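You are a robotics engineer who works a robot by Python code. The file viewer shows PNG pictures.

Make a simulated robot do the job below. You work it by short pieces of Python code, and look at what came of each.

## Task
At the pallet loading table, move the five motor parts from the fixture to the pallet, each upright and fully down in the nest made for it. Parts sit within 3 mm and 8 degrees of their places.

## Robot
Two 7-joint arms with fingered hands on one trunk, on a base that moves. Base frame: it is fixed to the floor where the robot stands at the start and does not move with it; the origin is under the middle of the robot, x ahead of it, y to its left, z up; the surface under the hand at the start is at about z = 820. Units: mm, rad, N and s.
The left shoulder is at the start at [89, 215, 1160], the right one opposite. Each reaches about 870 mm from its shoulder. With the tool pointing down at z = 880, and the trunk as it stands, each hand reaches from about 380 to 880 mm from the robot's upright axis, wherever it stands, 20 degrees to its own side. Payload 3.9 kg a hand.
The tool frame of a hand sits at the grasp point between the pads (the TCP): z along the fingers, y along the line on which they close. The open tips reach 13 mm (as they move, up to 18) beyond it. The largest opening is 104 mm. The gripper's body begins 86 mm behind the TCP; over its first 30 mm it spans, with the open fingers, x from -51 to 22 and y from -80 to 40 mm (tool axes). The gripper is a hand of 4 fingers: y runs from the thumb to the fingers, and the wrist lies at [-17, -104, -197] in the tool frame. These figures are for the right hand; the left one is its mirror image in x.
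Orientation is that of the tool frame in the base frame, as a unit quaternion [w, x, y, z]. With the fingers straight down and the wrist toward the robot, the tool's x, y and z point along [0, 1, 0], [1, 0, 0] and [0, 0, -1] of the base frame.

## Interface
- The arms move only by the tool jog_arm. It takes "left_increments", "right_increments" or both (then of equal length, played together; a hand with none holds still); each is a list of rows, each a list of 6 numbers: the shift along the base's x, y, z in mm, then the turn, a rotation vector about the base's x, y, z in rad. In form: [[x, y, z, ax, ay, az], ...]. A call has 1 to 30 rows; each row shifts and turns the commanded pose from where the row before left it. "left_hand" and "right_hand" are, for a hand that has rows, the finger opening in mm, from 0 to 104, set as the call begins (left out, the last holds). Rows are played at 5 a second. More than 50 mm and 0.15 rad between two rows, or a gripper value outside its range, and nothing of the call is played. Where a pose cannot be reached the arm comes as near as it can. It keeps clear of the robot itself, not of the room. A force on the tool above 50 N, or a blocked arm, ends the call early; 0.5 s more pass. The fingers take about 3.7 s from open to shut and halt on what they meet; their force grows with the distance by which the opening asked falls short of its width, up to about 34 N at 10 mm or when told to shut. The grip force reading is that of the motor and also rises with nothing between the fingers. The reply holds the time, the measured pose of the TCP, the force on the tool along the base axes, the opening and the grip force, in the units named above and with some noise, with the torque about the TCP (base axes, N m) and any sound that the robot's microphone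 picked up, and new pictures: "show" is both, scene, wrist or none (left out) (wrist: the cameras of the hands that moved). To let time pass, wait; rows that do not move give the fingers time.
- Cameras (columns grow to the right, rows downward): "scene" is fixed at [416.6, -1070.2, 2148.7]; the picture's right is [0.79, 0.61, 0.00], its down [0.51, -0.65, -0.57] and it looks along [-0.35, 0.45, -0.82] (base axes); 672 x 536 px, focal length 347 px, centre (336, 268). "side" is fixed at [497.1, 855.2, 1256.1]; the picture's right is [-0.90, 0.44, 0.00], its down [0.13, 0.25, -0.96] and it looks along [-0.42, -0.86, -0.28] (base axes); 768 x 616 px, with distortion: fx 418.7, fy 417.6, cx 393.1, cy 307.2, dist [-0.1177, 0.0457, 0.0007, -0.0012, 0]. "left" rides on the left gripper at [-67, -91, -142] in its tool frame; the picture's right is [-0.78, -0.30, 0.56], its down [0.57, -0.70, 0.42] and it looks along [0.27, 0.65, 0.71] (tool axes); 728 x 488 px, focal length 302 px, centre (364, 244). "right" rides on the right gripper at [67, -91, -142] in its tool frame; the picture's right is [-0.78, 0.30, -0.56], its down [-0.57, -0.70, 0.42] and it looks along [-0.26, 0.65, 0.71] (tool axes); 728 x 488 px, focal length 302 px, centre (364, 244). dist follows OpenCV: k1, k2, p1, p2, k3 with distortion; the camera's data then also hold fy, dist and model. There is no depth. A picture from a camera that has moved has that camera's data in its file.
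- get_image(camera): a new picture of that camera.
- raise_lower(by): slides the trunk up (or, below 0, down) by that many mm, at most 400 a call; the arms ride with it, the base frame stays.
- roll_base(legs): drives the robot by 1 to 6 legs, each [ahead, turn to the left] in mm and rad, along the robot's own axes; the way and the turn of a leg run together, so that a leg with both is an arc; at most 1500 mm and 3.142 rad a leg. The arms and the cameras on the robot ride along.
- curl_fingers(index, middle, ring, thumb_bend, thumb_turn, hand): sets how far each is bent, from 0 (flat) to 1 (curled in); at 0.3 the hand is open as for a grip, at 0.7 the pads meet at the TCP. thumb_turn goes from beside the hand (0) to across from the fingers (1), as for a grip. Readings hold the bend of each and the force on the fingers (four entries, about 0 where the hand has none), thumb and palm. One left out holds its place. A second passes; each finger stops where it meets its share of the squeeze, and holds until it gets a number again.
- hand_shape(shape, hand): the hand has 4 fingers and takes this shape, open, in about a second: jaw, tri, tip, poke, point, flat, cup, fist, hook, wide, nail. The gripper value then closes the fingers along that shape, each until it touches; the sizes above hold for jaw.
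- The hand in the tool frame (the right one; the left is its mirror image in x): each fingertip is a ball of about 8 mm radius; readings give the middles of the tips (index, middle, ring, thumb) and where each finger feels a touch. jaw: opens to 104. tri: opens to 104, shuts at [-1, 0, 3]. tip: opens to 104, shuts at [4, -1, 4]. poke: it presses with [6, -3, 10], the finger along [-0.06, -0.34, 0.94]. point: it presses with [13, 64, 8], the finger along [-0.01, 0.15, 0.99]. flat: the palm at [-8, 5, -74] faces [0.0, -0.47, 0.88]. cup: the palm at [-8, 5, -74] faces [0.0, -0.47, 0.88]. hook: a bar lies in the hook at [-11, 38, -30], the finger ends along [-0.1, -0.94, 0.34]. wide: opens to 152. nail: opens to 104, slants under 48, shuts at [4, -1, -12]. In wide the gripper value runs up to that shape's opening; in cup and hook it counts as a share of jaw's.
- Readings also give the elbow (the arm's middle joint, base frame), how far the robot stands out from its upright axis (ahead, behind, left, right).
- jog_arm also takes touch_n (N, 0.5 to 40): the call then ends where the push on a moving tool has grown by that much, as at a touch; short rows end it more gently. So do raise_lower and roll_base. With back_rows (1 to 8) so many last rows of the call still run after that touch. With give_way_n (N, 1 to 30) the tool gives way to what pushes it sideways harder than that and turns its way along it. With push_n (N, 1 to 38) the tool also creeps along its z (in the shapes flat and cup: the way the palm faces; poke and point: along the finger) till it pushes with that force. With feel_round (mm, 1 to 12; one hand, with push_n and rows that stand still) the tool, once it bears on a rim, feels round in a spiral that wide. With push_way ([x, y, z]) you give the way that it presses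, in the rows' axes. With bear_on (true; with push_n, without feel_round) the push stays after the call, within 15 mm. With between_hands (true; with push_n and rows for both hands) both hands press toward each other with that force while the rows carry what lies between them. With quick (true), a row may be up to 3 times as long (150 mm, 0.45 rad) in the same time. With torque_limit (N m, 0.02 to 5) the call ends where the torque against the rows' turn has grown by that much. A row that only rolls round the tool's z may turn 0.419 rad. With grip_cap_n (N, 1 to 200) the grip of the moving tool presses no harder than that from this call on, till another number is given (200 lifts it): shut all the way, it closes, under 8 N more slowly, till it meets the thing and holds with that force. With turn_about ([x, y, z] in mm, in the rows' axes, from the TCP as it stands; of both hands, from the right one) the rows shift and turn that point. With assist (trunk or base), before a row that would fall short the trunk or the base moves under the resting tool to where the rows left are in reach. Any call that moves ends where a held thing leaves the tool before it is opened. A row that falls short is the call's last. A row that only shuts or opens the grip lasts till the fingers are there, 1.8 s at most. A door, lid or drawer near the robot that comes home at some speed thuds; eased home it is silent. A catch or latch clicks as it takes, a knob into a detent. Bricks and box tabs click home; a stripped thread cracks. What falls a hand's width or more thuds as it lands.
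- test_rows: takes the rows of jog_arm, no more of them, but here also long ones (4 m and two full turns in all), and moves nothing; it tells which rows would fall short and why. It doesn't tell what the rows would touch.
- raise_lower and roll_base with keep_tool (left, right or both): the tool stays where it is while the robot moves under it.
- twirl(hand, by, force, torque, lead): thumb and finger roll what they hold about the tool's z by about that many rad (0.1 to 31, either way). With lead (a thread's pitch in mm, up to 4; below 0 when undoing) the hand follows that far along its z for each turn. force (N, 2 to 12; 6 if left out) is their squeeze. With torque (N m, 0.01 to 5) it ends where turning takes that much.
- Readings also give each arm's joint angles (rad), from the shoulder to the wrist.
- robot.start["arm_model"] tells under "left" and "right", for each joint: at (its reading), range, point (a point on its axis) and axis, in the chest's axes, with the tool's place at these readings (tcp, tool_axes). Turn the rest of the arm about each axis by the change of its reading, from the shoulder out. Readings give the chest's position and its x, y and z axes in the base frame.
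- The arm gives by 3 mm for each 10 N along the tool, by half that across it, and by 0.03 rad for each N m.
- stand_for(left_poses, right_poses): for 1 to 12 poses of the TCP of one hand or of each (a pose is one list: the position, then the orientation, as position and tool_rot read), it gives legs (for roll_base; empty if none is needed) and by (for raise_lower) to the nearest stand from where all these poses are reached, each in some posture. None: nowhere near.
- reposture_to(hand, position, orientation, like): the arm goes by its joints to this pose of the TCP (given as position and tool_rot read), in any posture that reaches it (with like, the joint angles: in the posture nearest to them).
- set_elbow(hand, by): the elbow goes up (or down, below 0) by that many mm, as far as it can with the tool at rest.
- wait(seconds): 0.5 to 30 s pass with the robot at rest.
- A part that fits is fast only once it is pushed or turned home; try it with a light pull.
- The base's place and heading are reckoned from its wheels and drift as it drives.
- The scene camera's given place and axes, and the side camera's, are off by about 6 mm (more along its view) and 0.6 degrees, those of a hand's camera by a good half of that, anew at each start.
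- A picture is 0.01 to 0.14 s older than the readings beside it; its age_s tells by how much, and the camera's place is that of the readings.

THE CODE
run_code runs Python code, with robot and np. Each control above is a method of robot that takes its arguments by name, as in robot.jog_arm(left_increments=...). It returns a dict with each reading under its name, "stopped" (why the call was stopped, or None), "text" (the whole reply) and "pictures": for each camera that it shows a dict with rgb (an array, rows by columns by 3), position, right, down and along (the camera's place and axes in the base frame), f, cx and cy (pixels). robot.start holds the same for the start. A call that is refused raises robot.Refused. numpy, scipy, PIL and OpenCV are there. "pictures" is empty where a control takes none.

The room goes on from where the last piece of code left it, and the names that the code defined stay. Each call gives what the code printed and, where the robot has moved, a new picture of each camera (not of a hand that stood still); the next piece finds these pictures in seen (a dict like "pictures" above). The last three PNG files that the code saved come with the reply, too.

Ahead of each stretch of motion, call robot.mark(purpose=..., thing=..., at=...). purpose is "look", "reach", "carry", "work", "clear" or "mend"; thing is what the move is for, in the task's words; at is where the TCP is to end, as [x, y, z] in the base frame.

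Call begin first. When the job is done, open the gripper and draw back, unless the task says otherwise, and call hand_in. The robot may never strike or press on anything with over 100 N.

Request:
begin()

```text
The code runs in /workdir/runs/start0.
clock: 0.0
left_position: [577.8, -54.0, 1162.6]
left_tool_rot: [-0.001, 0.707, 0.708, 0.001]
left_contact_force: [0.9, -0.1, 0.7]
left_wrist_torque: [-0.02, -0.01, 0.02]
left_grip_width: 103.5
left_grasp_force: 0.0
left_shape: jaw
left_bend: [0.3, 0.3, 0.3, 0.3, 0.98]
left_finger forces: [0.0, 0.1, 0.1, 0.1, 0.1, 0.1]
left_fingertips: [[-11.9, 59.3, 2.7], [10.8, 59.0, 4.0], [35.3, 60.4, -0.2], [0.4, -60.4, 0.7]]
left_joint angles: [1.916, 0.716, -1.208, 1.335, -1.756, 1.536, -2.108]
left_elbow: [347.2, 271.9, 1283.8]
right_position: [387.4, -468.0, 1074.6]
right_tool_rot: [0.0, 0.708, 0.706, 0.0]
right_contact_force: [0.5, 0.1, -0.7]
right_wrist_torque: [0.05, 0.04, -0.01]
right_grip_width: 103.7
right_grasp_force: 0.1
right_shape: jaw
right_bend: [0.3, 0.3, 0.3, 0.3, 0.98]
right_finger forces: [0.0, 0.0, 0.0, 0.0, 0.1, 0.0]
right_fingertips: [[11.9, 59.2, 3.1], [-11.3, 60.2, 4.4], [-35.3, 59.6, -0.3], [-0.1, -60.2, 1.1]]
right_joint angles: [-0.387, 1.145, 0.988, 2.302, 1.44, -1.637, 0.29]
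right_elbow: [11.6, -495.4, 1045.5]
trunk travel left (down, up): [-587.0, 353.0]
robot x, y, heading: [-1.1, 3.2, -0.002]
stands out: [655.0, 235.0, 340.0, 560.0]
chest position: [-0.9, -1.0, 1135.0]
chest axes: [[1.0, 0.0, -0.0002], [0.0, 1.0, 0.0002], [0.0002, -0.0002, 1.0]]
at 0 s; pictures: scene, right, left, side
```

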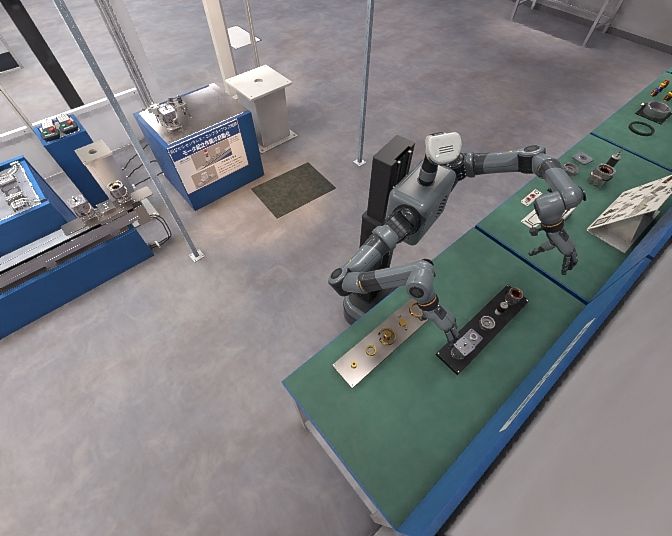

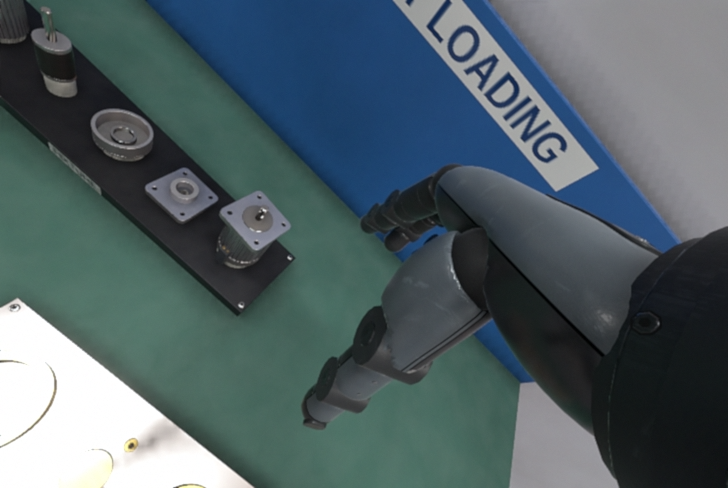

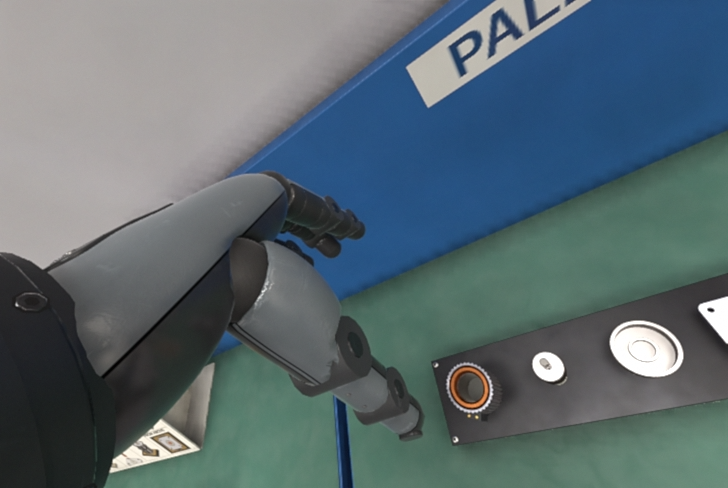

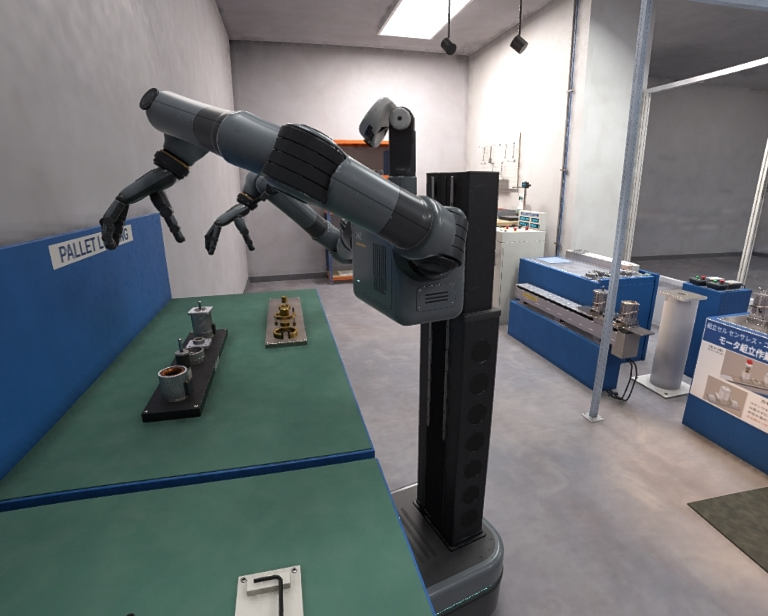

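```python
from PIL import Image
import cv2, json
print(robot.start.keys())
P0=robot.start['pictures']
for k,v in P0.items():
    print(k,{a:b for a,b in v.items() if a!='rgb'})
print(robot.start['arm_model'])
def crop(pic,box,s,name):
    im=pic['rgb'] if isinstance(pic,dict) else pic
    x0,y0,x1,y1=box
    c=cv2.resize(np.ascontiguousarray(im[y0:y1,x0:x1]),None,fx=s,fy=s,interpolation=cv2.INTER_CUBIC)
    Image.fromarray(c).save(name)
    return c
crop(P0['scene'],(320,270,550,400),5,'a.png')
crop(P0['side'],(130,280,330,430),6,'b.png')
crop(P0['right'],(0,0,330,330),3,'c.png')
```

```text
dict_keys(['stopped', 'text', 'clock', 'left_position', 'left_tool_rot', 'left_contact_force', 'left_wrist_torque', 'left_grip_width', 'left_grasp_force', 'left_shape', 'left_bend', 'left_finger forces', 'left_fingertips', 'left_joint angles', 'left_elbow', 'right_position', 'right_tool_rot', 'right_contact_force', 'right_wrist_torque', 'right_grip_width', 'right_grasp_force', 'right_shape', 'right_bend', 'right_finger forces', 'right_fingertips', 'right_joint angles', 'right_elbow', 'trunk travel left (down, up)', 'robot x, y, heading', 'stands out', 'chest position', 'chest axes', 'pictures', 'arm_model'])
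scene {'position': array([  416.6, -1070.2,  2148.7]), 'right': array([0.7898, 0.6134, 0.    ]), 'down': array([ 0.505 , -0.6502, -0.5676]), 'along': array([-0.3482,  0.4482, -0.8233]), 'f': 346.9, 'cx': 336.0, 'cy': 268.0, 'age_s': 0.017}
right {'position': array([ 295.7, -400.7, 1217.8]), 'right': array([ 0.2964, -0.7765,  0.5562]), 'down': array([-0.7015, -0.5721, -0.4248]), 'along': array([ 0.648 , -0.2643, -0.7143]), 'f': 302.0, 'cx': 364.0, 'cy': 244.0, 'age_s': 0.025}
left {'position': array([ 486.4, -121.8, 1307.6]), 'right': array([-0.2959, -0.776 , -0.557 ]), 'down': array([-0.7027,  0.5718, -0.4234]), 'along': array([ 0.6471,  0.2661, -0.7145]), 'f': 302.0, 'cx': 364.0, 'cy': 244.0, 'age_s': 0.032}
side {'position': array([ 497.1,  855.2, 1256.1]), 'right': array([-0.8965,  0.443 ,  0.    ]), 'down': array([ 0.1258,  0.2545, -0.9589]), 'along': array([-0.4248, -0.8596, -0.2839]), 'f': 418.7, 'cx': 393.1, 'cy': 307.2, 'fy': 417.6, 'dist': array([-0.1177,  0.0457,  0.0007, -0.0012,  0.    ]), 'model': 'radial', 'age_s': 0.017}
{'left': {'at': [1.91585, 0.71628, -1.20847, 1.3357, -1.75563, 1.53572, -2.10783], 'range': [[-1.15192, 2.96706], [-0.40143, 2.56563], [-2.56563, 2.56563], [0.03491, 2.51327], [-2.86234, 2.86234], [-2.00713, 2.00713], [-3.00197, 3.00197]], 'point': [[69.8, 153.7, 0.1], [89.2, 215.1, 26.3], [163.8, 240.7, 62.3], [345.1, 272.0, 152.0], [415.2, 193.6, 193.2], [472.7, -36.9, 226.2], [505.8, -36.9, 182.3]], 'axis': [[0.0, -0.9554, -0.2954], [-0.3383, -0.278, 0.899], [-0.8606, -0.295, -0.4151], [0.4513, -0.0642, -0.8901], [-0.43, 0.8584, -0.2799], [0.6858, 0.5121, 0.5172], [-0.602, -0.0003, 0.7985]], 'slides': [False, False, False, False, False, False, False], 'tcp': [577.2, -53.7, 29.7], 'tool_axes': [[-0.0006, 1.0, -0.0001], [1.0, 0.0006, 0.0002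], [0.0002, -0.0001, -1.0]]}, 'right': {'at': [-0.38799, 1.14494, 0.98716, 2.30174, 1.44059, -1.63799, 0.29007], 'range': [[-1.15192, 2.96706], [-0.40143, 2.56563], [-2.56563, 2.56563], [0.03491, 2.51327], [-2.86234, 2.86234], [-2.00713, 2.00713], [-3.00197, 3.00197]], 'point': [[69.8, -153.4, 0.1], [62.1, -222.4, 1.6], [40.3, -300.2, -30.2], [11.7, -494.1, -88.9], [99.8, -491.2, -18.1], [281.5, -484.0, 138.3], [314.6, -484.0, 94.4]], 'axis': [[0.0, -0.9553, 0.2957], [-0.9257, 0.1118, 0.3612], [-0.2511, -0.8961, -0.3659], [-0.6167, -0.1433, 0.774], [0.7231, 0.2855, 0.629], [0.2284, -0.9582, 0.1723], [0.6019, -0.0002, -0.7986]], 'slides': [False, False, False, False, False, False, False], 'tcp': [385.9, -467.2, -58.3], 'tool_axes': [[0.0001, 1.0, -0.0001], [1.0, -0.0001, 0.0001], [0.0001, -0.0001, -1.0]]}}
at 0 s; pictures: a.png, b.png, c.png
```

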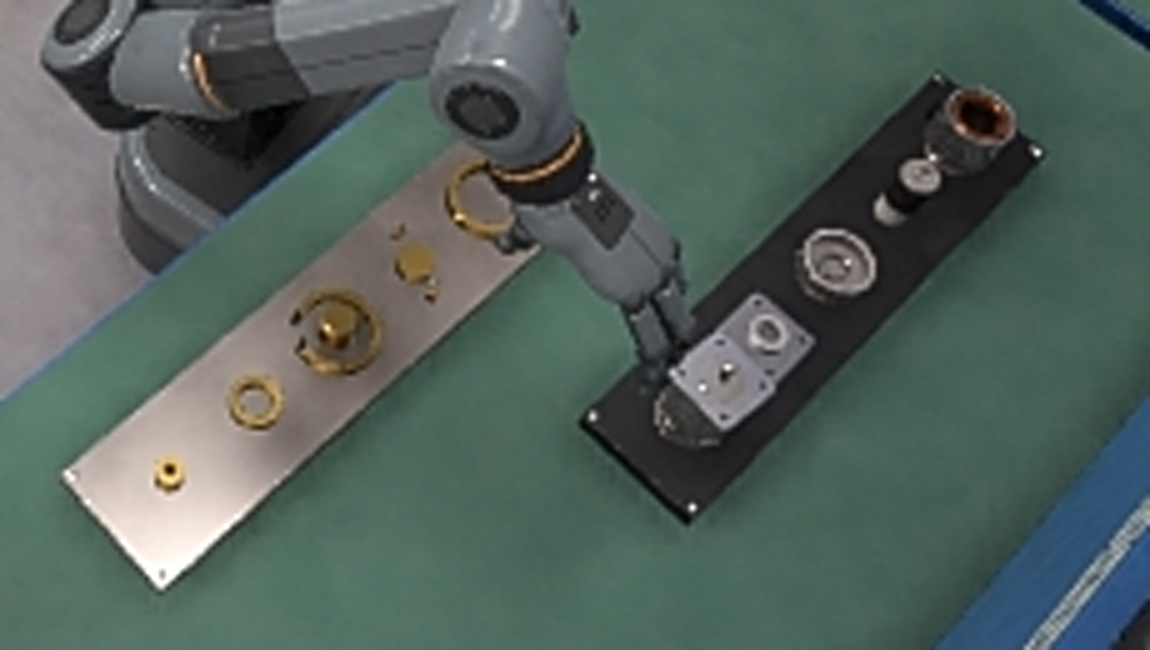

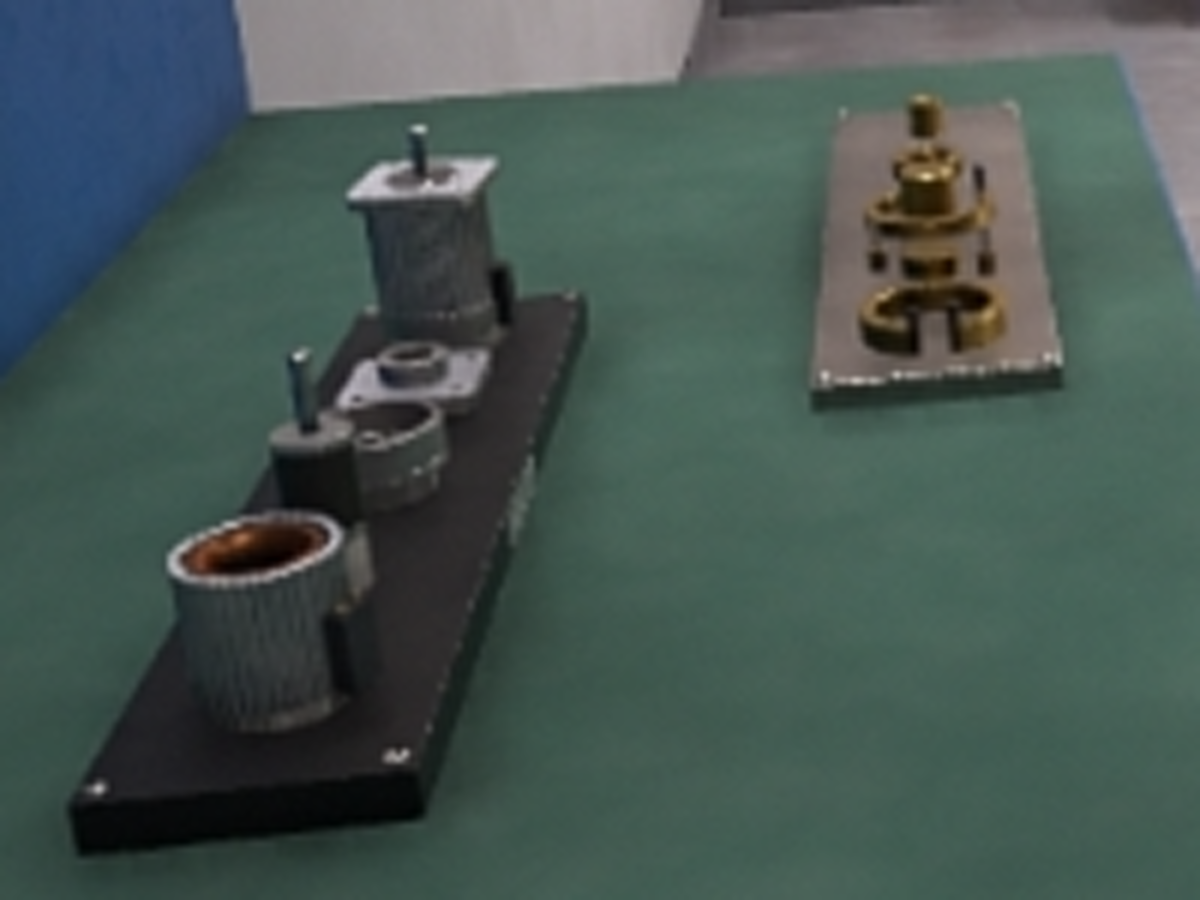

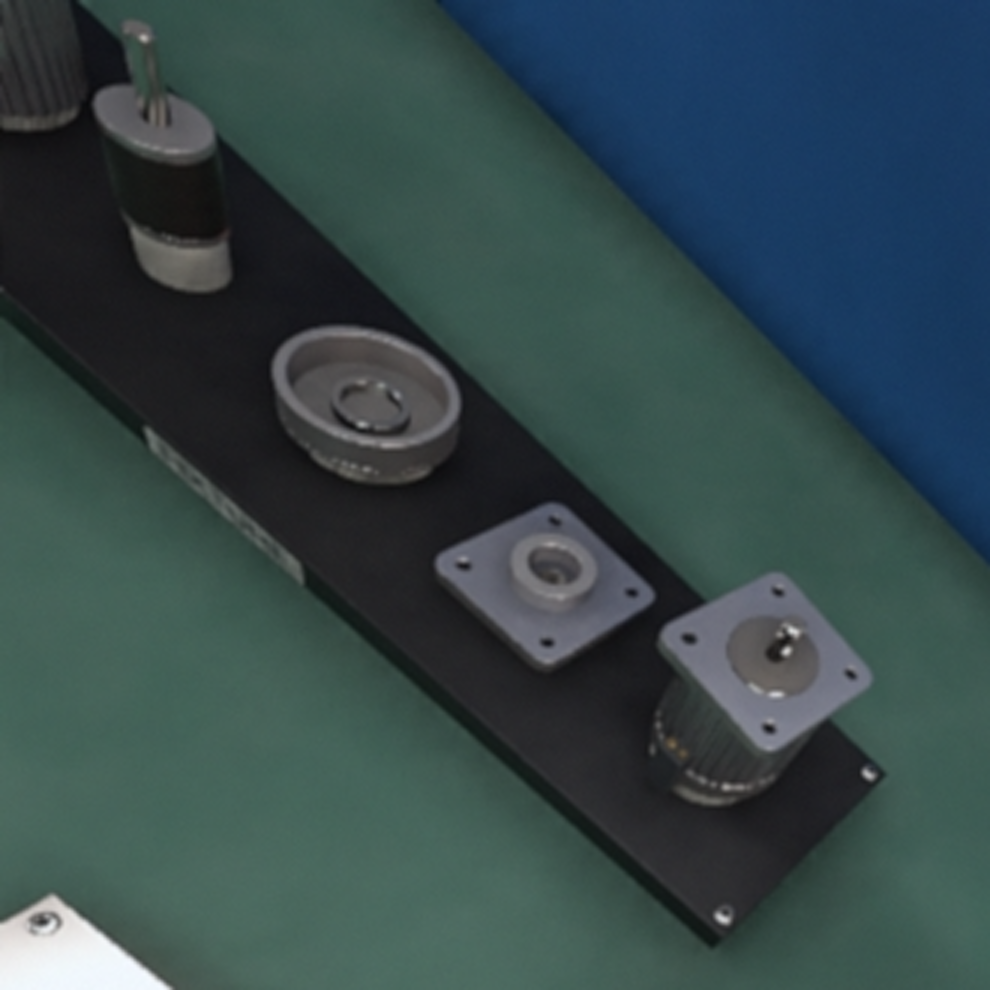

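```python
def avg(cam,n=8):
    ims=[];
    for i in range(n):
        r=robot.get_image(camera=cam)
        p=r['pictures'][cam] if 'pictures' in r else r
        ims.append(p['rgb'].astype(np.float32))
    p=dict(p); p['rgb']=np.clip(np.mean(ims,0)+0.5,0,255).astype(np.uint8); p['std']=np.std(ims,0).mean()
    return p,r
A={}
for c in ['scene','side','left','right']:
    A[c],r=avg(c,6); print(c,A[c]['std'],r.get('clock'),A[c]['position'])
print(r.keys())
crop(A['left'],(400,260,728,470),4,'a.png')
crop(A['side'],(255,285,320,355),14,'b.png')
crop(A['scene'],(330,290,440,395),10,'c.png')
```

```text
scene 0.6957917 None [  416.6 -1070.2  2148.7]
side 0.66085935 None [ 497.1  855.2 1256.1]
left 3.1128845 None [ 486.4 -121.8 1307.6]
right 3.5444157 None [ 295.7 -400.7 1217.8]
dict_keys(['stopped', 'text', 'taken', 'pictures'])
at 0 s; pictures: a.png, b.png, c.png
```

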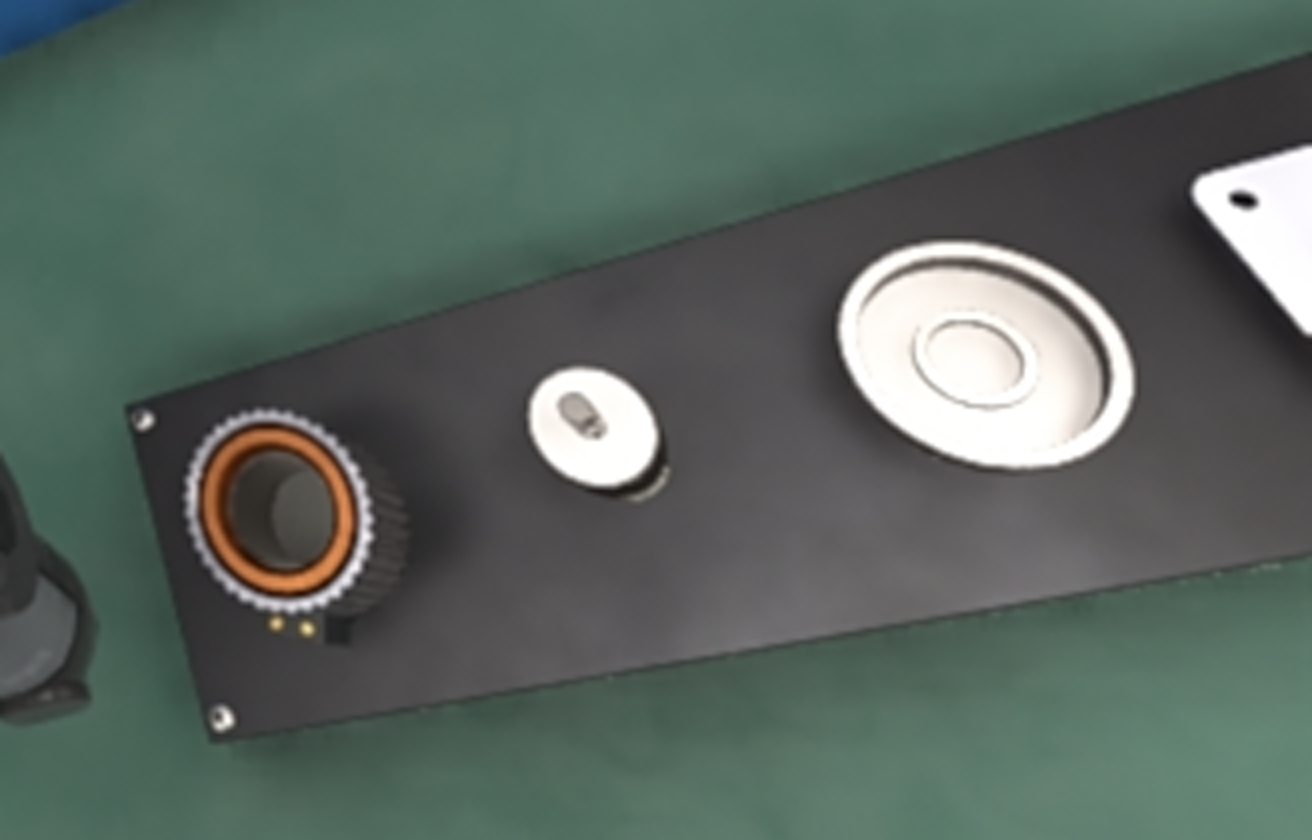

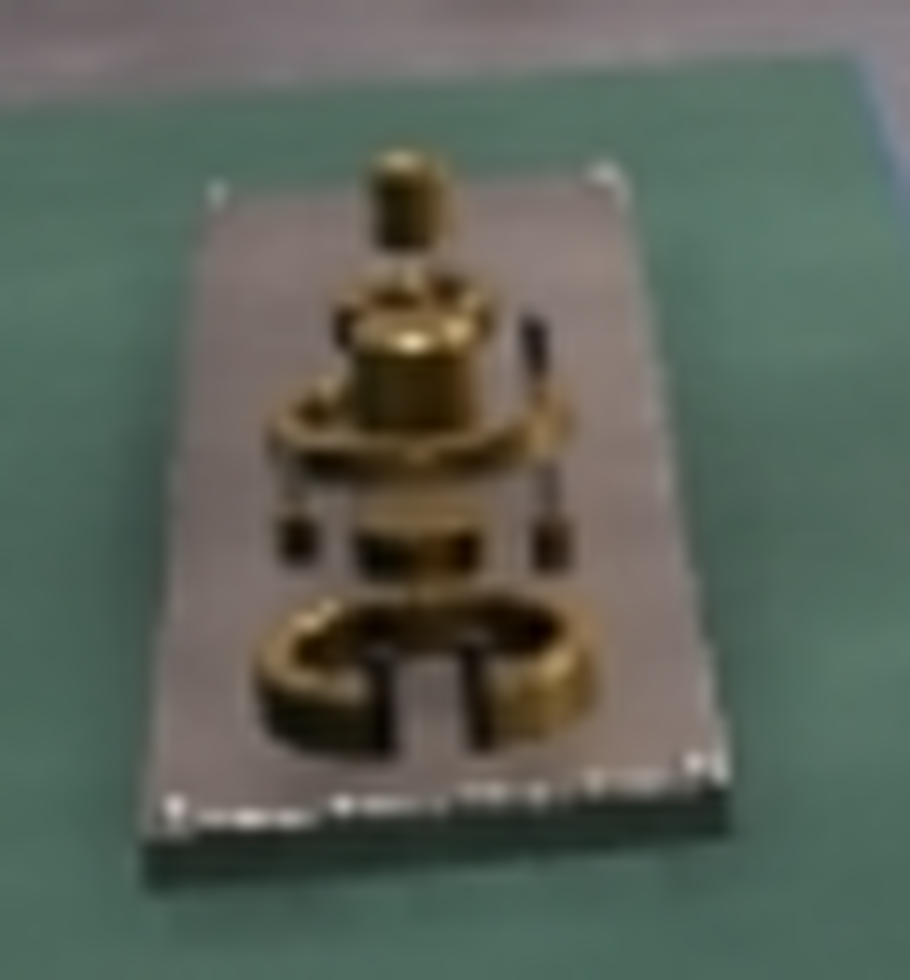

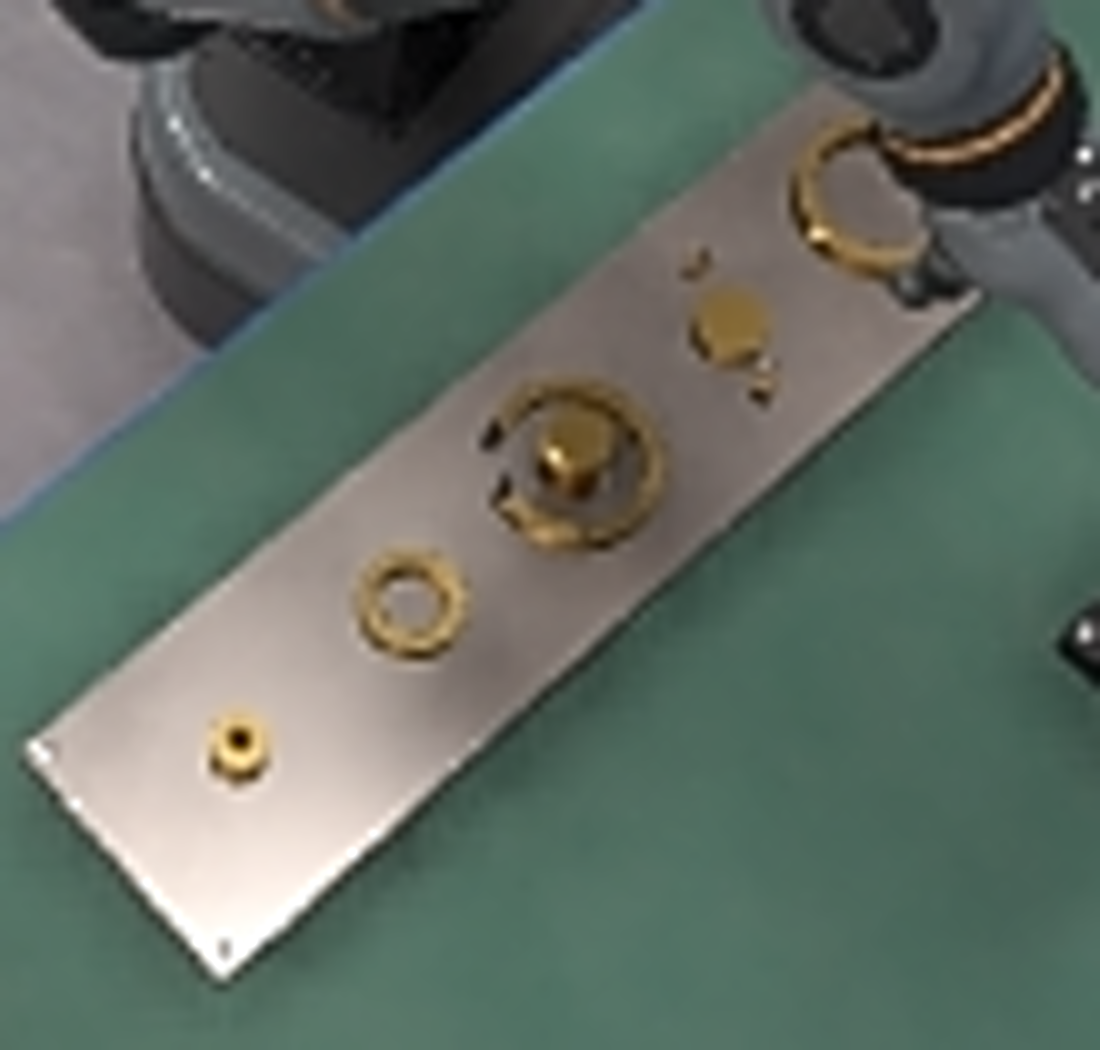

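```python
from scipy.spatial.transform import Rotation as Rot
from scipy.optimize import least_squares
def camR(p):
    R=np.array([p['right'],p['down'],p['along']],float)
    u,s,vt=np.linalg.svd(R); return u@vt
def proj(p,X):
    X=np.asarray(X,float); sh=X.shape
    c=(X.reshape(-1,3)-p['position'])@camR(p).T
    x=c[:,0]/c[:,2]; y=c[:,1]/c[:,2]
    if 'dist' in p:
        k1,k2,p1,p2,k3=p['dist']; r2=x*x+y*y; f=1+k1*r2+k2*r2**2+k3*r2**3
        x,y=x*f+2*p1*x*y+p2*(r2+2*x*x), y*f+p1*(r2+2*y*y)+2*p2*x*y
    return np.stack([p['f']*x+p['cx'],p.get('fy',p['f'])*y+p['cy']],-1).reshape(sh[:-1]+(2,))
def ray(p,uv):
    x=(uv[0]-p['cx'])/p['f']; y=(uv[1]-p['cy'])/p.get('fy',p['f'])
    if 'dist' in p:
        K=np.array([[p['f'],0,p['cx']],[0,p['fy'],p['cy']],[0,0,1.]])
        x,y=cv2.undistortPoints(np.array([[uv]],float),K,np.array(p['dist'],float))[0,0]
    d=camR(p).T@np.array([x,y,1.]); return d/np.linalg.norm(d)
def onz(p,uv,z):
    d=ray(p,uv); return p['position']+d*(z-p['position'][2])/d[2]
def tri(obs):
    M=np.zeros((3,3)); b=np.zeros(3)
    for p,uv in obs:
        d=ray(p,uv); Q=np.eye(3)-np.outer(d,d); M+=Q; b+=Q@p['position']
    X=np.linalg.solve(M,b)
    X=least_squares(lambda X:np.concatenate([proj(p,X)-uv for p,uv in obs]),X).x
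    return X,[np.round(proj(p,X)-uv,1) for p,uv in obs]
def ortho(p,z,xr,yr,s,name=None,grid=20):
    # picture: up = +x, left = +y ; pixel coords are continuous with pixel centre at +0.5
    xs=xr[1]-(np.arange(int((xr[1]-xr[0])*s))+.5)/s; ys=yr[1]-(np.arange(int((yr[1]-yr[0])*s))+.5)/s
    X,Y=np.meshgrid(xs,ys,indexing='ij')
    uv=(proj(p,np.stack([X,Y,np.full_like(X,z)],-1))-0.5).astype(np.float32)
    im=cv2.remap(p['rgb'],uv[...,0],uv[...,1],cv2.INTER_CUBIC)
    if grid:
        o=im.copy()
        for x in range(int(np.ceil(xr[0]/grid))*grid,int(xr[1])+1,grid):
            r=int((xr[1]-x)*s); cv2.line(o,(0,r),(im.shape[1],r),(0,255,255),1); cv2.putText(im,str(x),(2,r-2),0,0.4,(255,255,0),1);cv2.putText(o,str(x),(2,r-2),0,0.4,(255,255,0),1)
        for y in range(int(np.ceil(yr[0]/grid))*grid,int(yr[1])+1,grid):
            c=int((yr[1]-y)*s); cv2.line(o,(c,0),(c,im.shape[0]),(0,255,255),1); cv2.putText(im,str(y),(c+2,12),0,0.4,(255,255,0),1);cv2.putText(o,str(y),(c+2,12),0,0.4,(255,255,0),1)
        im=cv2.addWeighted(im,0.75,o,0.25,0)
    if name: Image.fromarray(im).save(name)
    return im
np.set_printoptions(precision=2,suppress=True,linewidth=160)
def cc(box,s,u,v): return np.array([box[0]+u/s,box[1]+v/s])
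sc=lambda u,v:cc((320,270),5,u,v); sd=lambda u,v:cc((130,280),6,u,v); rr=lambda u,v:cc((0,0),3,u,v); ll=lambda u,v:cc((400,260),4,u,v)
S,D,L,Rr=A['scene'],A['side'],A['left'],A['right']
pts={'fix_scr_near_right':[(S,sc(593,415)),(D,sd(572,295)),(Rr,rr(724,913))],
'fix_scr_far_right':[(S,sc(692,508)),(D,sd(370,313)),(Rr,rr(869,772))],
'fix_scr_near_left':[(S,sc(937,78)),(D,sd(397,755)),(L,ll(221,717))],
'fix_scr_far_left':[(S,sc(1036,152)),(D,sd(97,789)),(L,ll(142,419))],
'motor_shaft':[(S,sc(728,369)),(D,sd(418,130)),(Rr,rr(792,632))],
'rotor_shaft':[(D,sd(300,355)),(Rr,rr(137,30)),(L,ll(575,407))],
'rotor_top':[(S,sc(920,175)),(D,sd(312,433)),(Rr,rr(155,121)),(L,ll(594,428))],
'bell_top':[(S,sc(838,262)),(Rr,rr(366,386)),(L,ll(986,353))],
'stator_top':[(S,sc(980,117)),(D,sd(256,548)),(L,ll(279,510))],
'flange_hole':[(Rr,rr(555,520)),(L,ll(1243,200))],
'pal_scr':[(Rr,rr(43,921)),(D,sd(826,378))],
}
for k,o in pts.items(): print(k,*tri(o))
ortho(S,835,(180,700),(-760,0),1.8,'a.png',40)
ortho(Rr,835,(180,700),(-760,0),1.8,'b.png',40)
crop(Rr,(0,280,300,488),4,'c.png')
```

```text
fix_scr_near_right [ 436.48 -424.38  840.89] [array([ 2.5, -0.2]), array([-1.8, -0.5]), array([-0.5,  1.3])]
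fix_scr_far_right [ 529.92 -443.89  839.9 ] [array([ 2.2, -0.3]), array([-0.9, -0.7]), array([-0.4,  1.3])]
fix_scr_near_left [528.05  40.19 839.28] [array([ 2.2, -0.1]), array([0.6, 0.2]), array([0.4, 0. ])]
fix_scr_far_left [622.1   21.14 838.55] [array([ 1.6, -0.5]), array([-0.3,  0.1]), array([0.7, 0.4])]
motor_shaft [ 495.01 -383.21  945.65] [array([ 2.3, -0.5]), array([-0.6, -0.7]), array([-0.2,  0.9])]
rotor_shaft [ 547.54 -113.45  936.94] [array([-1.1, -2.3]), array([-1.2,  1.4]), array([-0.6, -0.8])]
rotor_top [ 546.6  -113.9   905.18] [array([ 1.9, -0.1]), array([-0.5, -2.1]), array([-1.4,  1.8]), array([-0.5, -1.1])]
bell_top [ 526.55 -204.07  876.75] [array([ 1.9, -1.2]), array([-0.4,  0.7]), array([ 0.2, -0.5])]
stator_top [564.24 -23.14 894.52] [array([ 1.5, -0.1]), array([0.5, 0.2]), array([ 0.3, -0. ])]
flange_hole [ 534.27 -276.27  862.33] [array([-0.8,  0.3]), array([ 0.1, -0.7])]
pal_scr [ 337.44 -264.1   834.04] [array([-0.2,  0.3]), array([-1.7,  0.1])]
at 0 s; pictures: a.png, b.png, c.png
```

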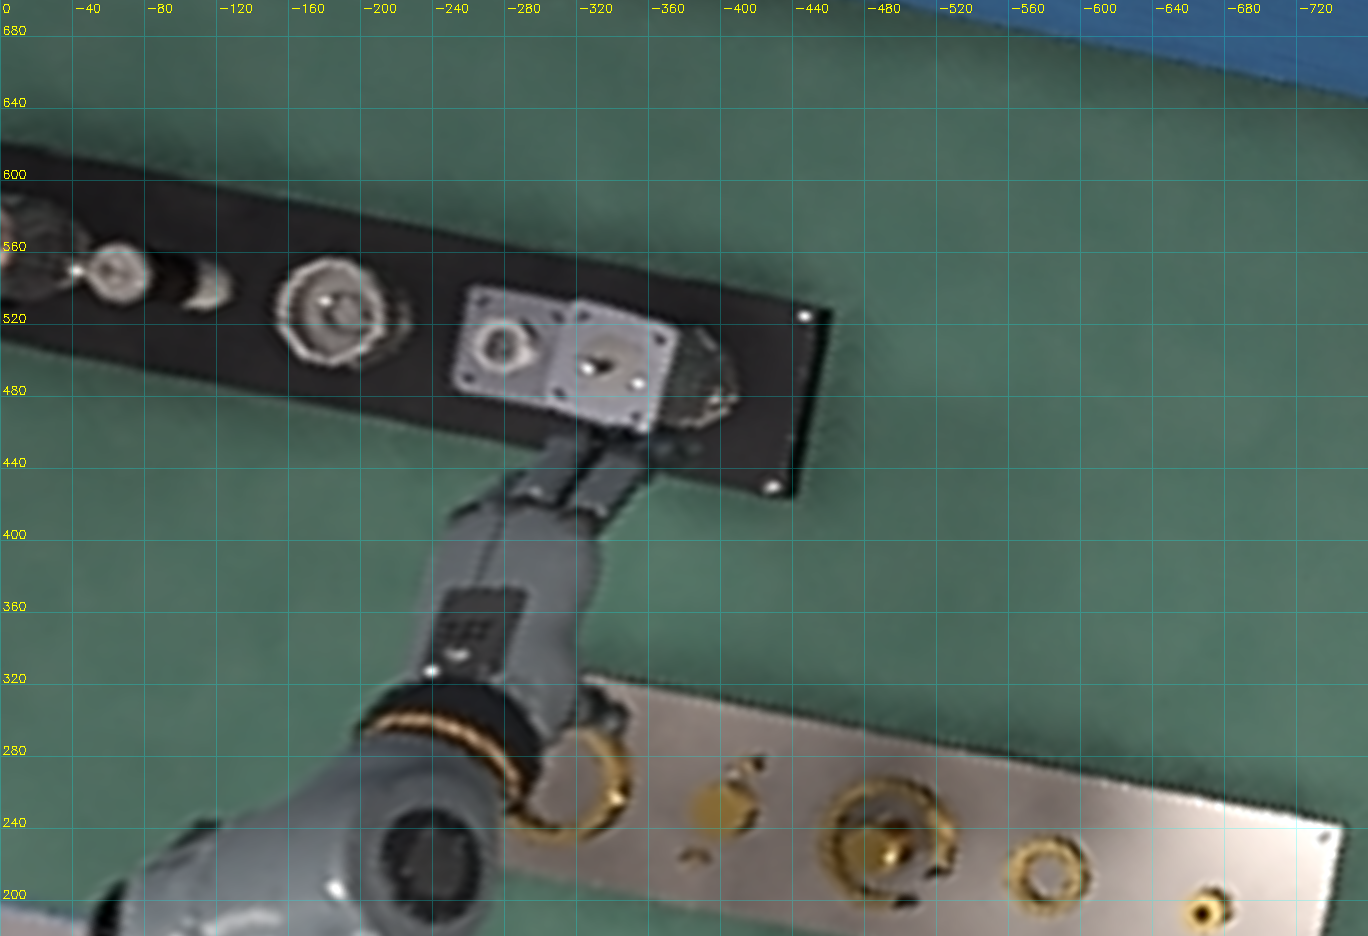

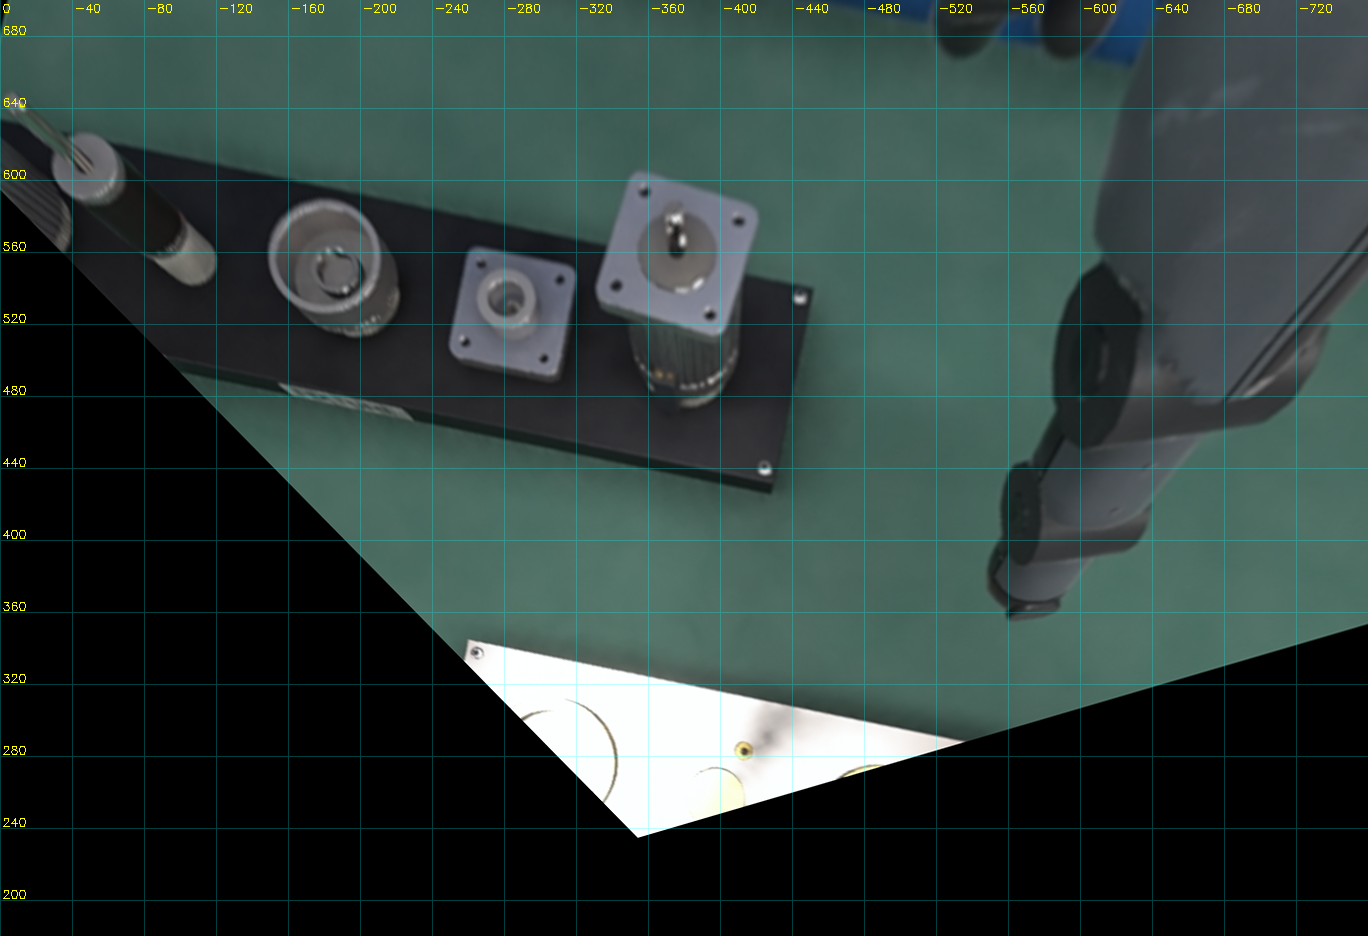

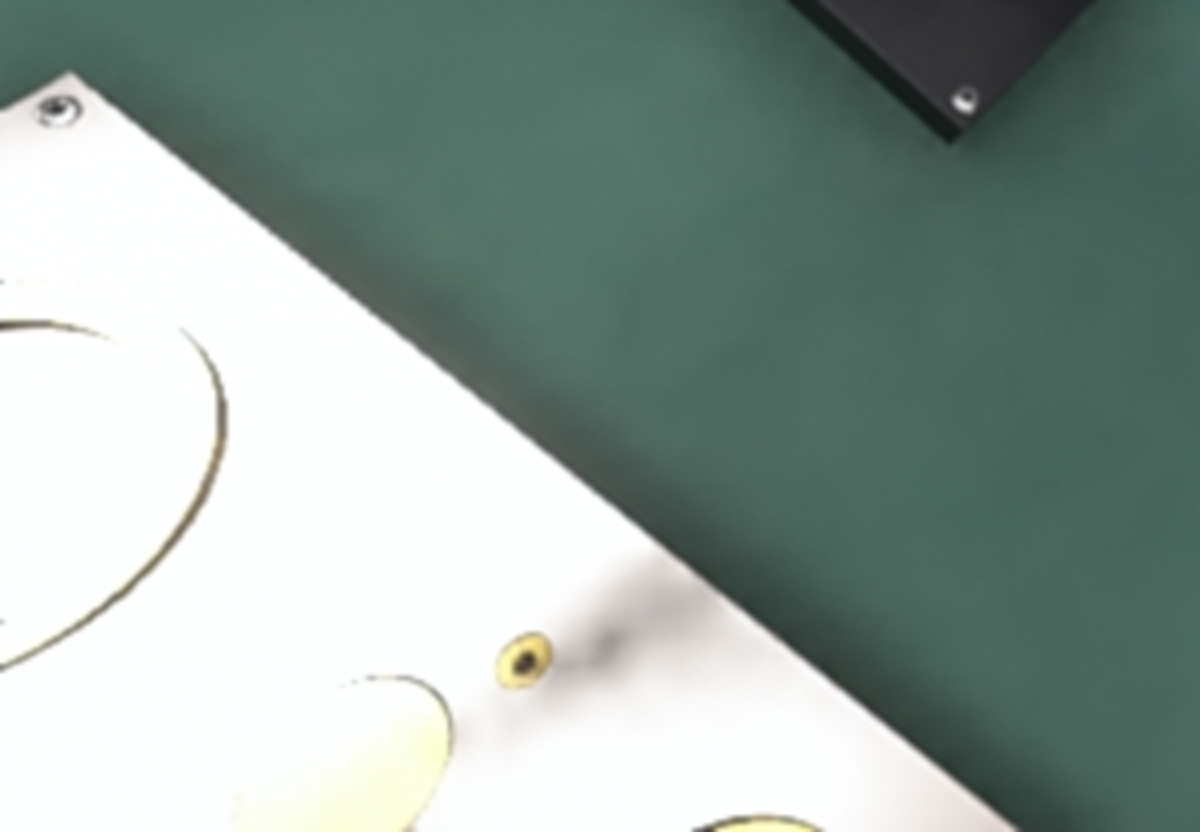

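```python
crop(D,(150,295,230,410),10,'a.png')
crop(D,(90,150,270,265),7,'b.png')
crop(Rr,(130,150,310,290),7,'c.png')
```

```text
at 0 s; pictures: a.png, b.png, c.png
```

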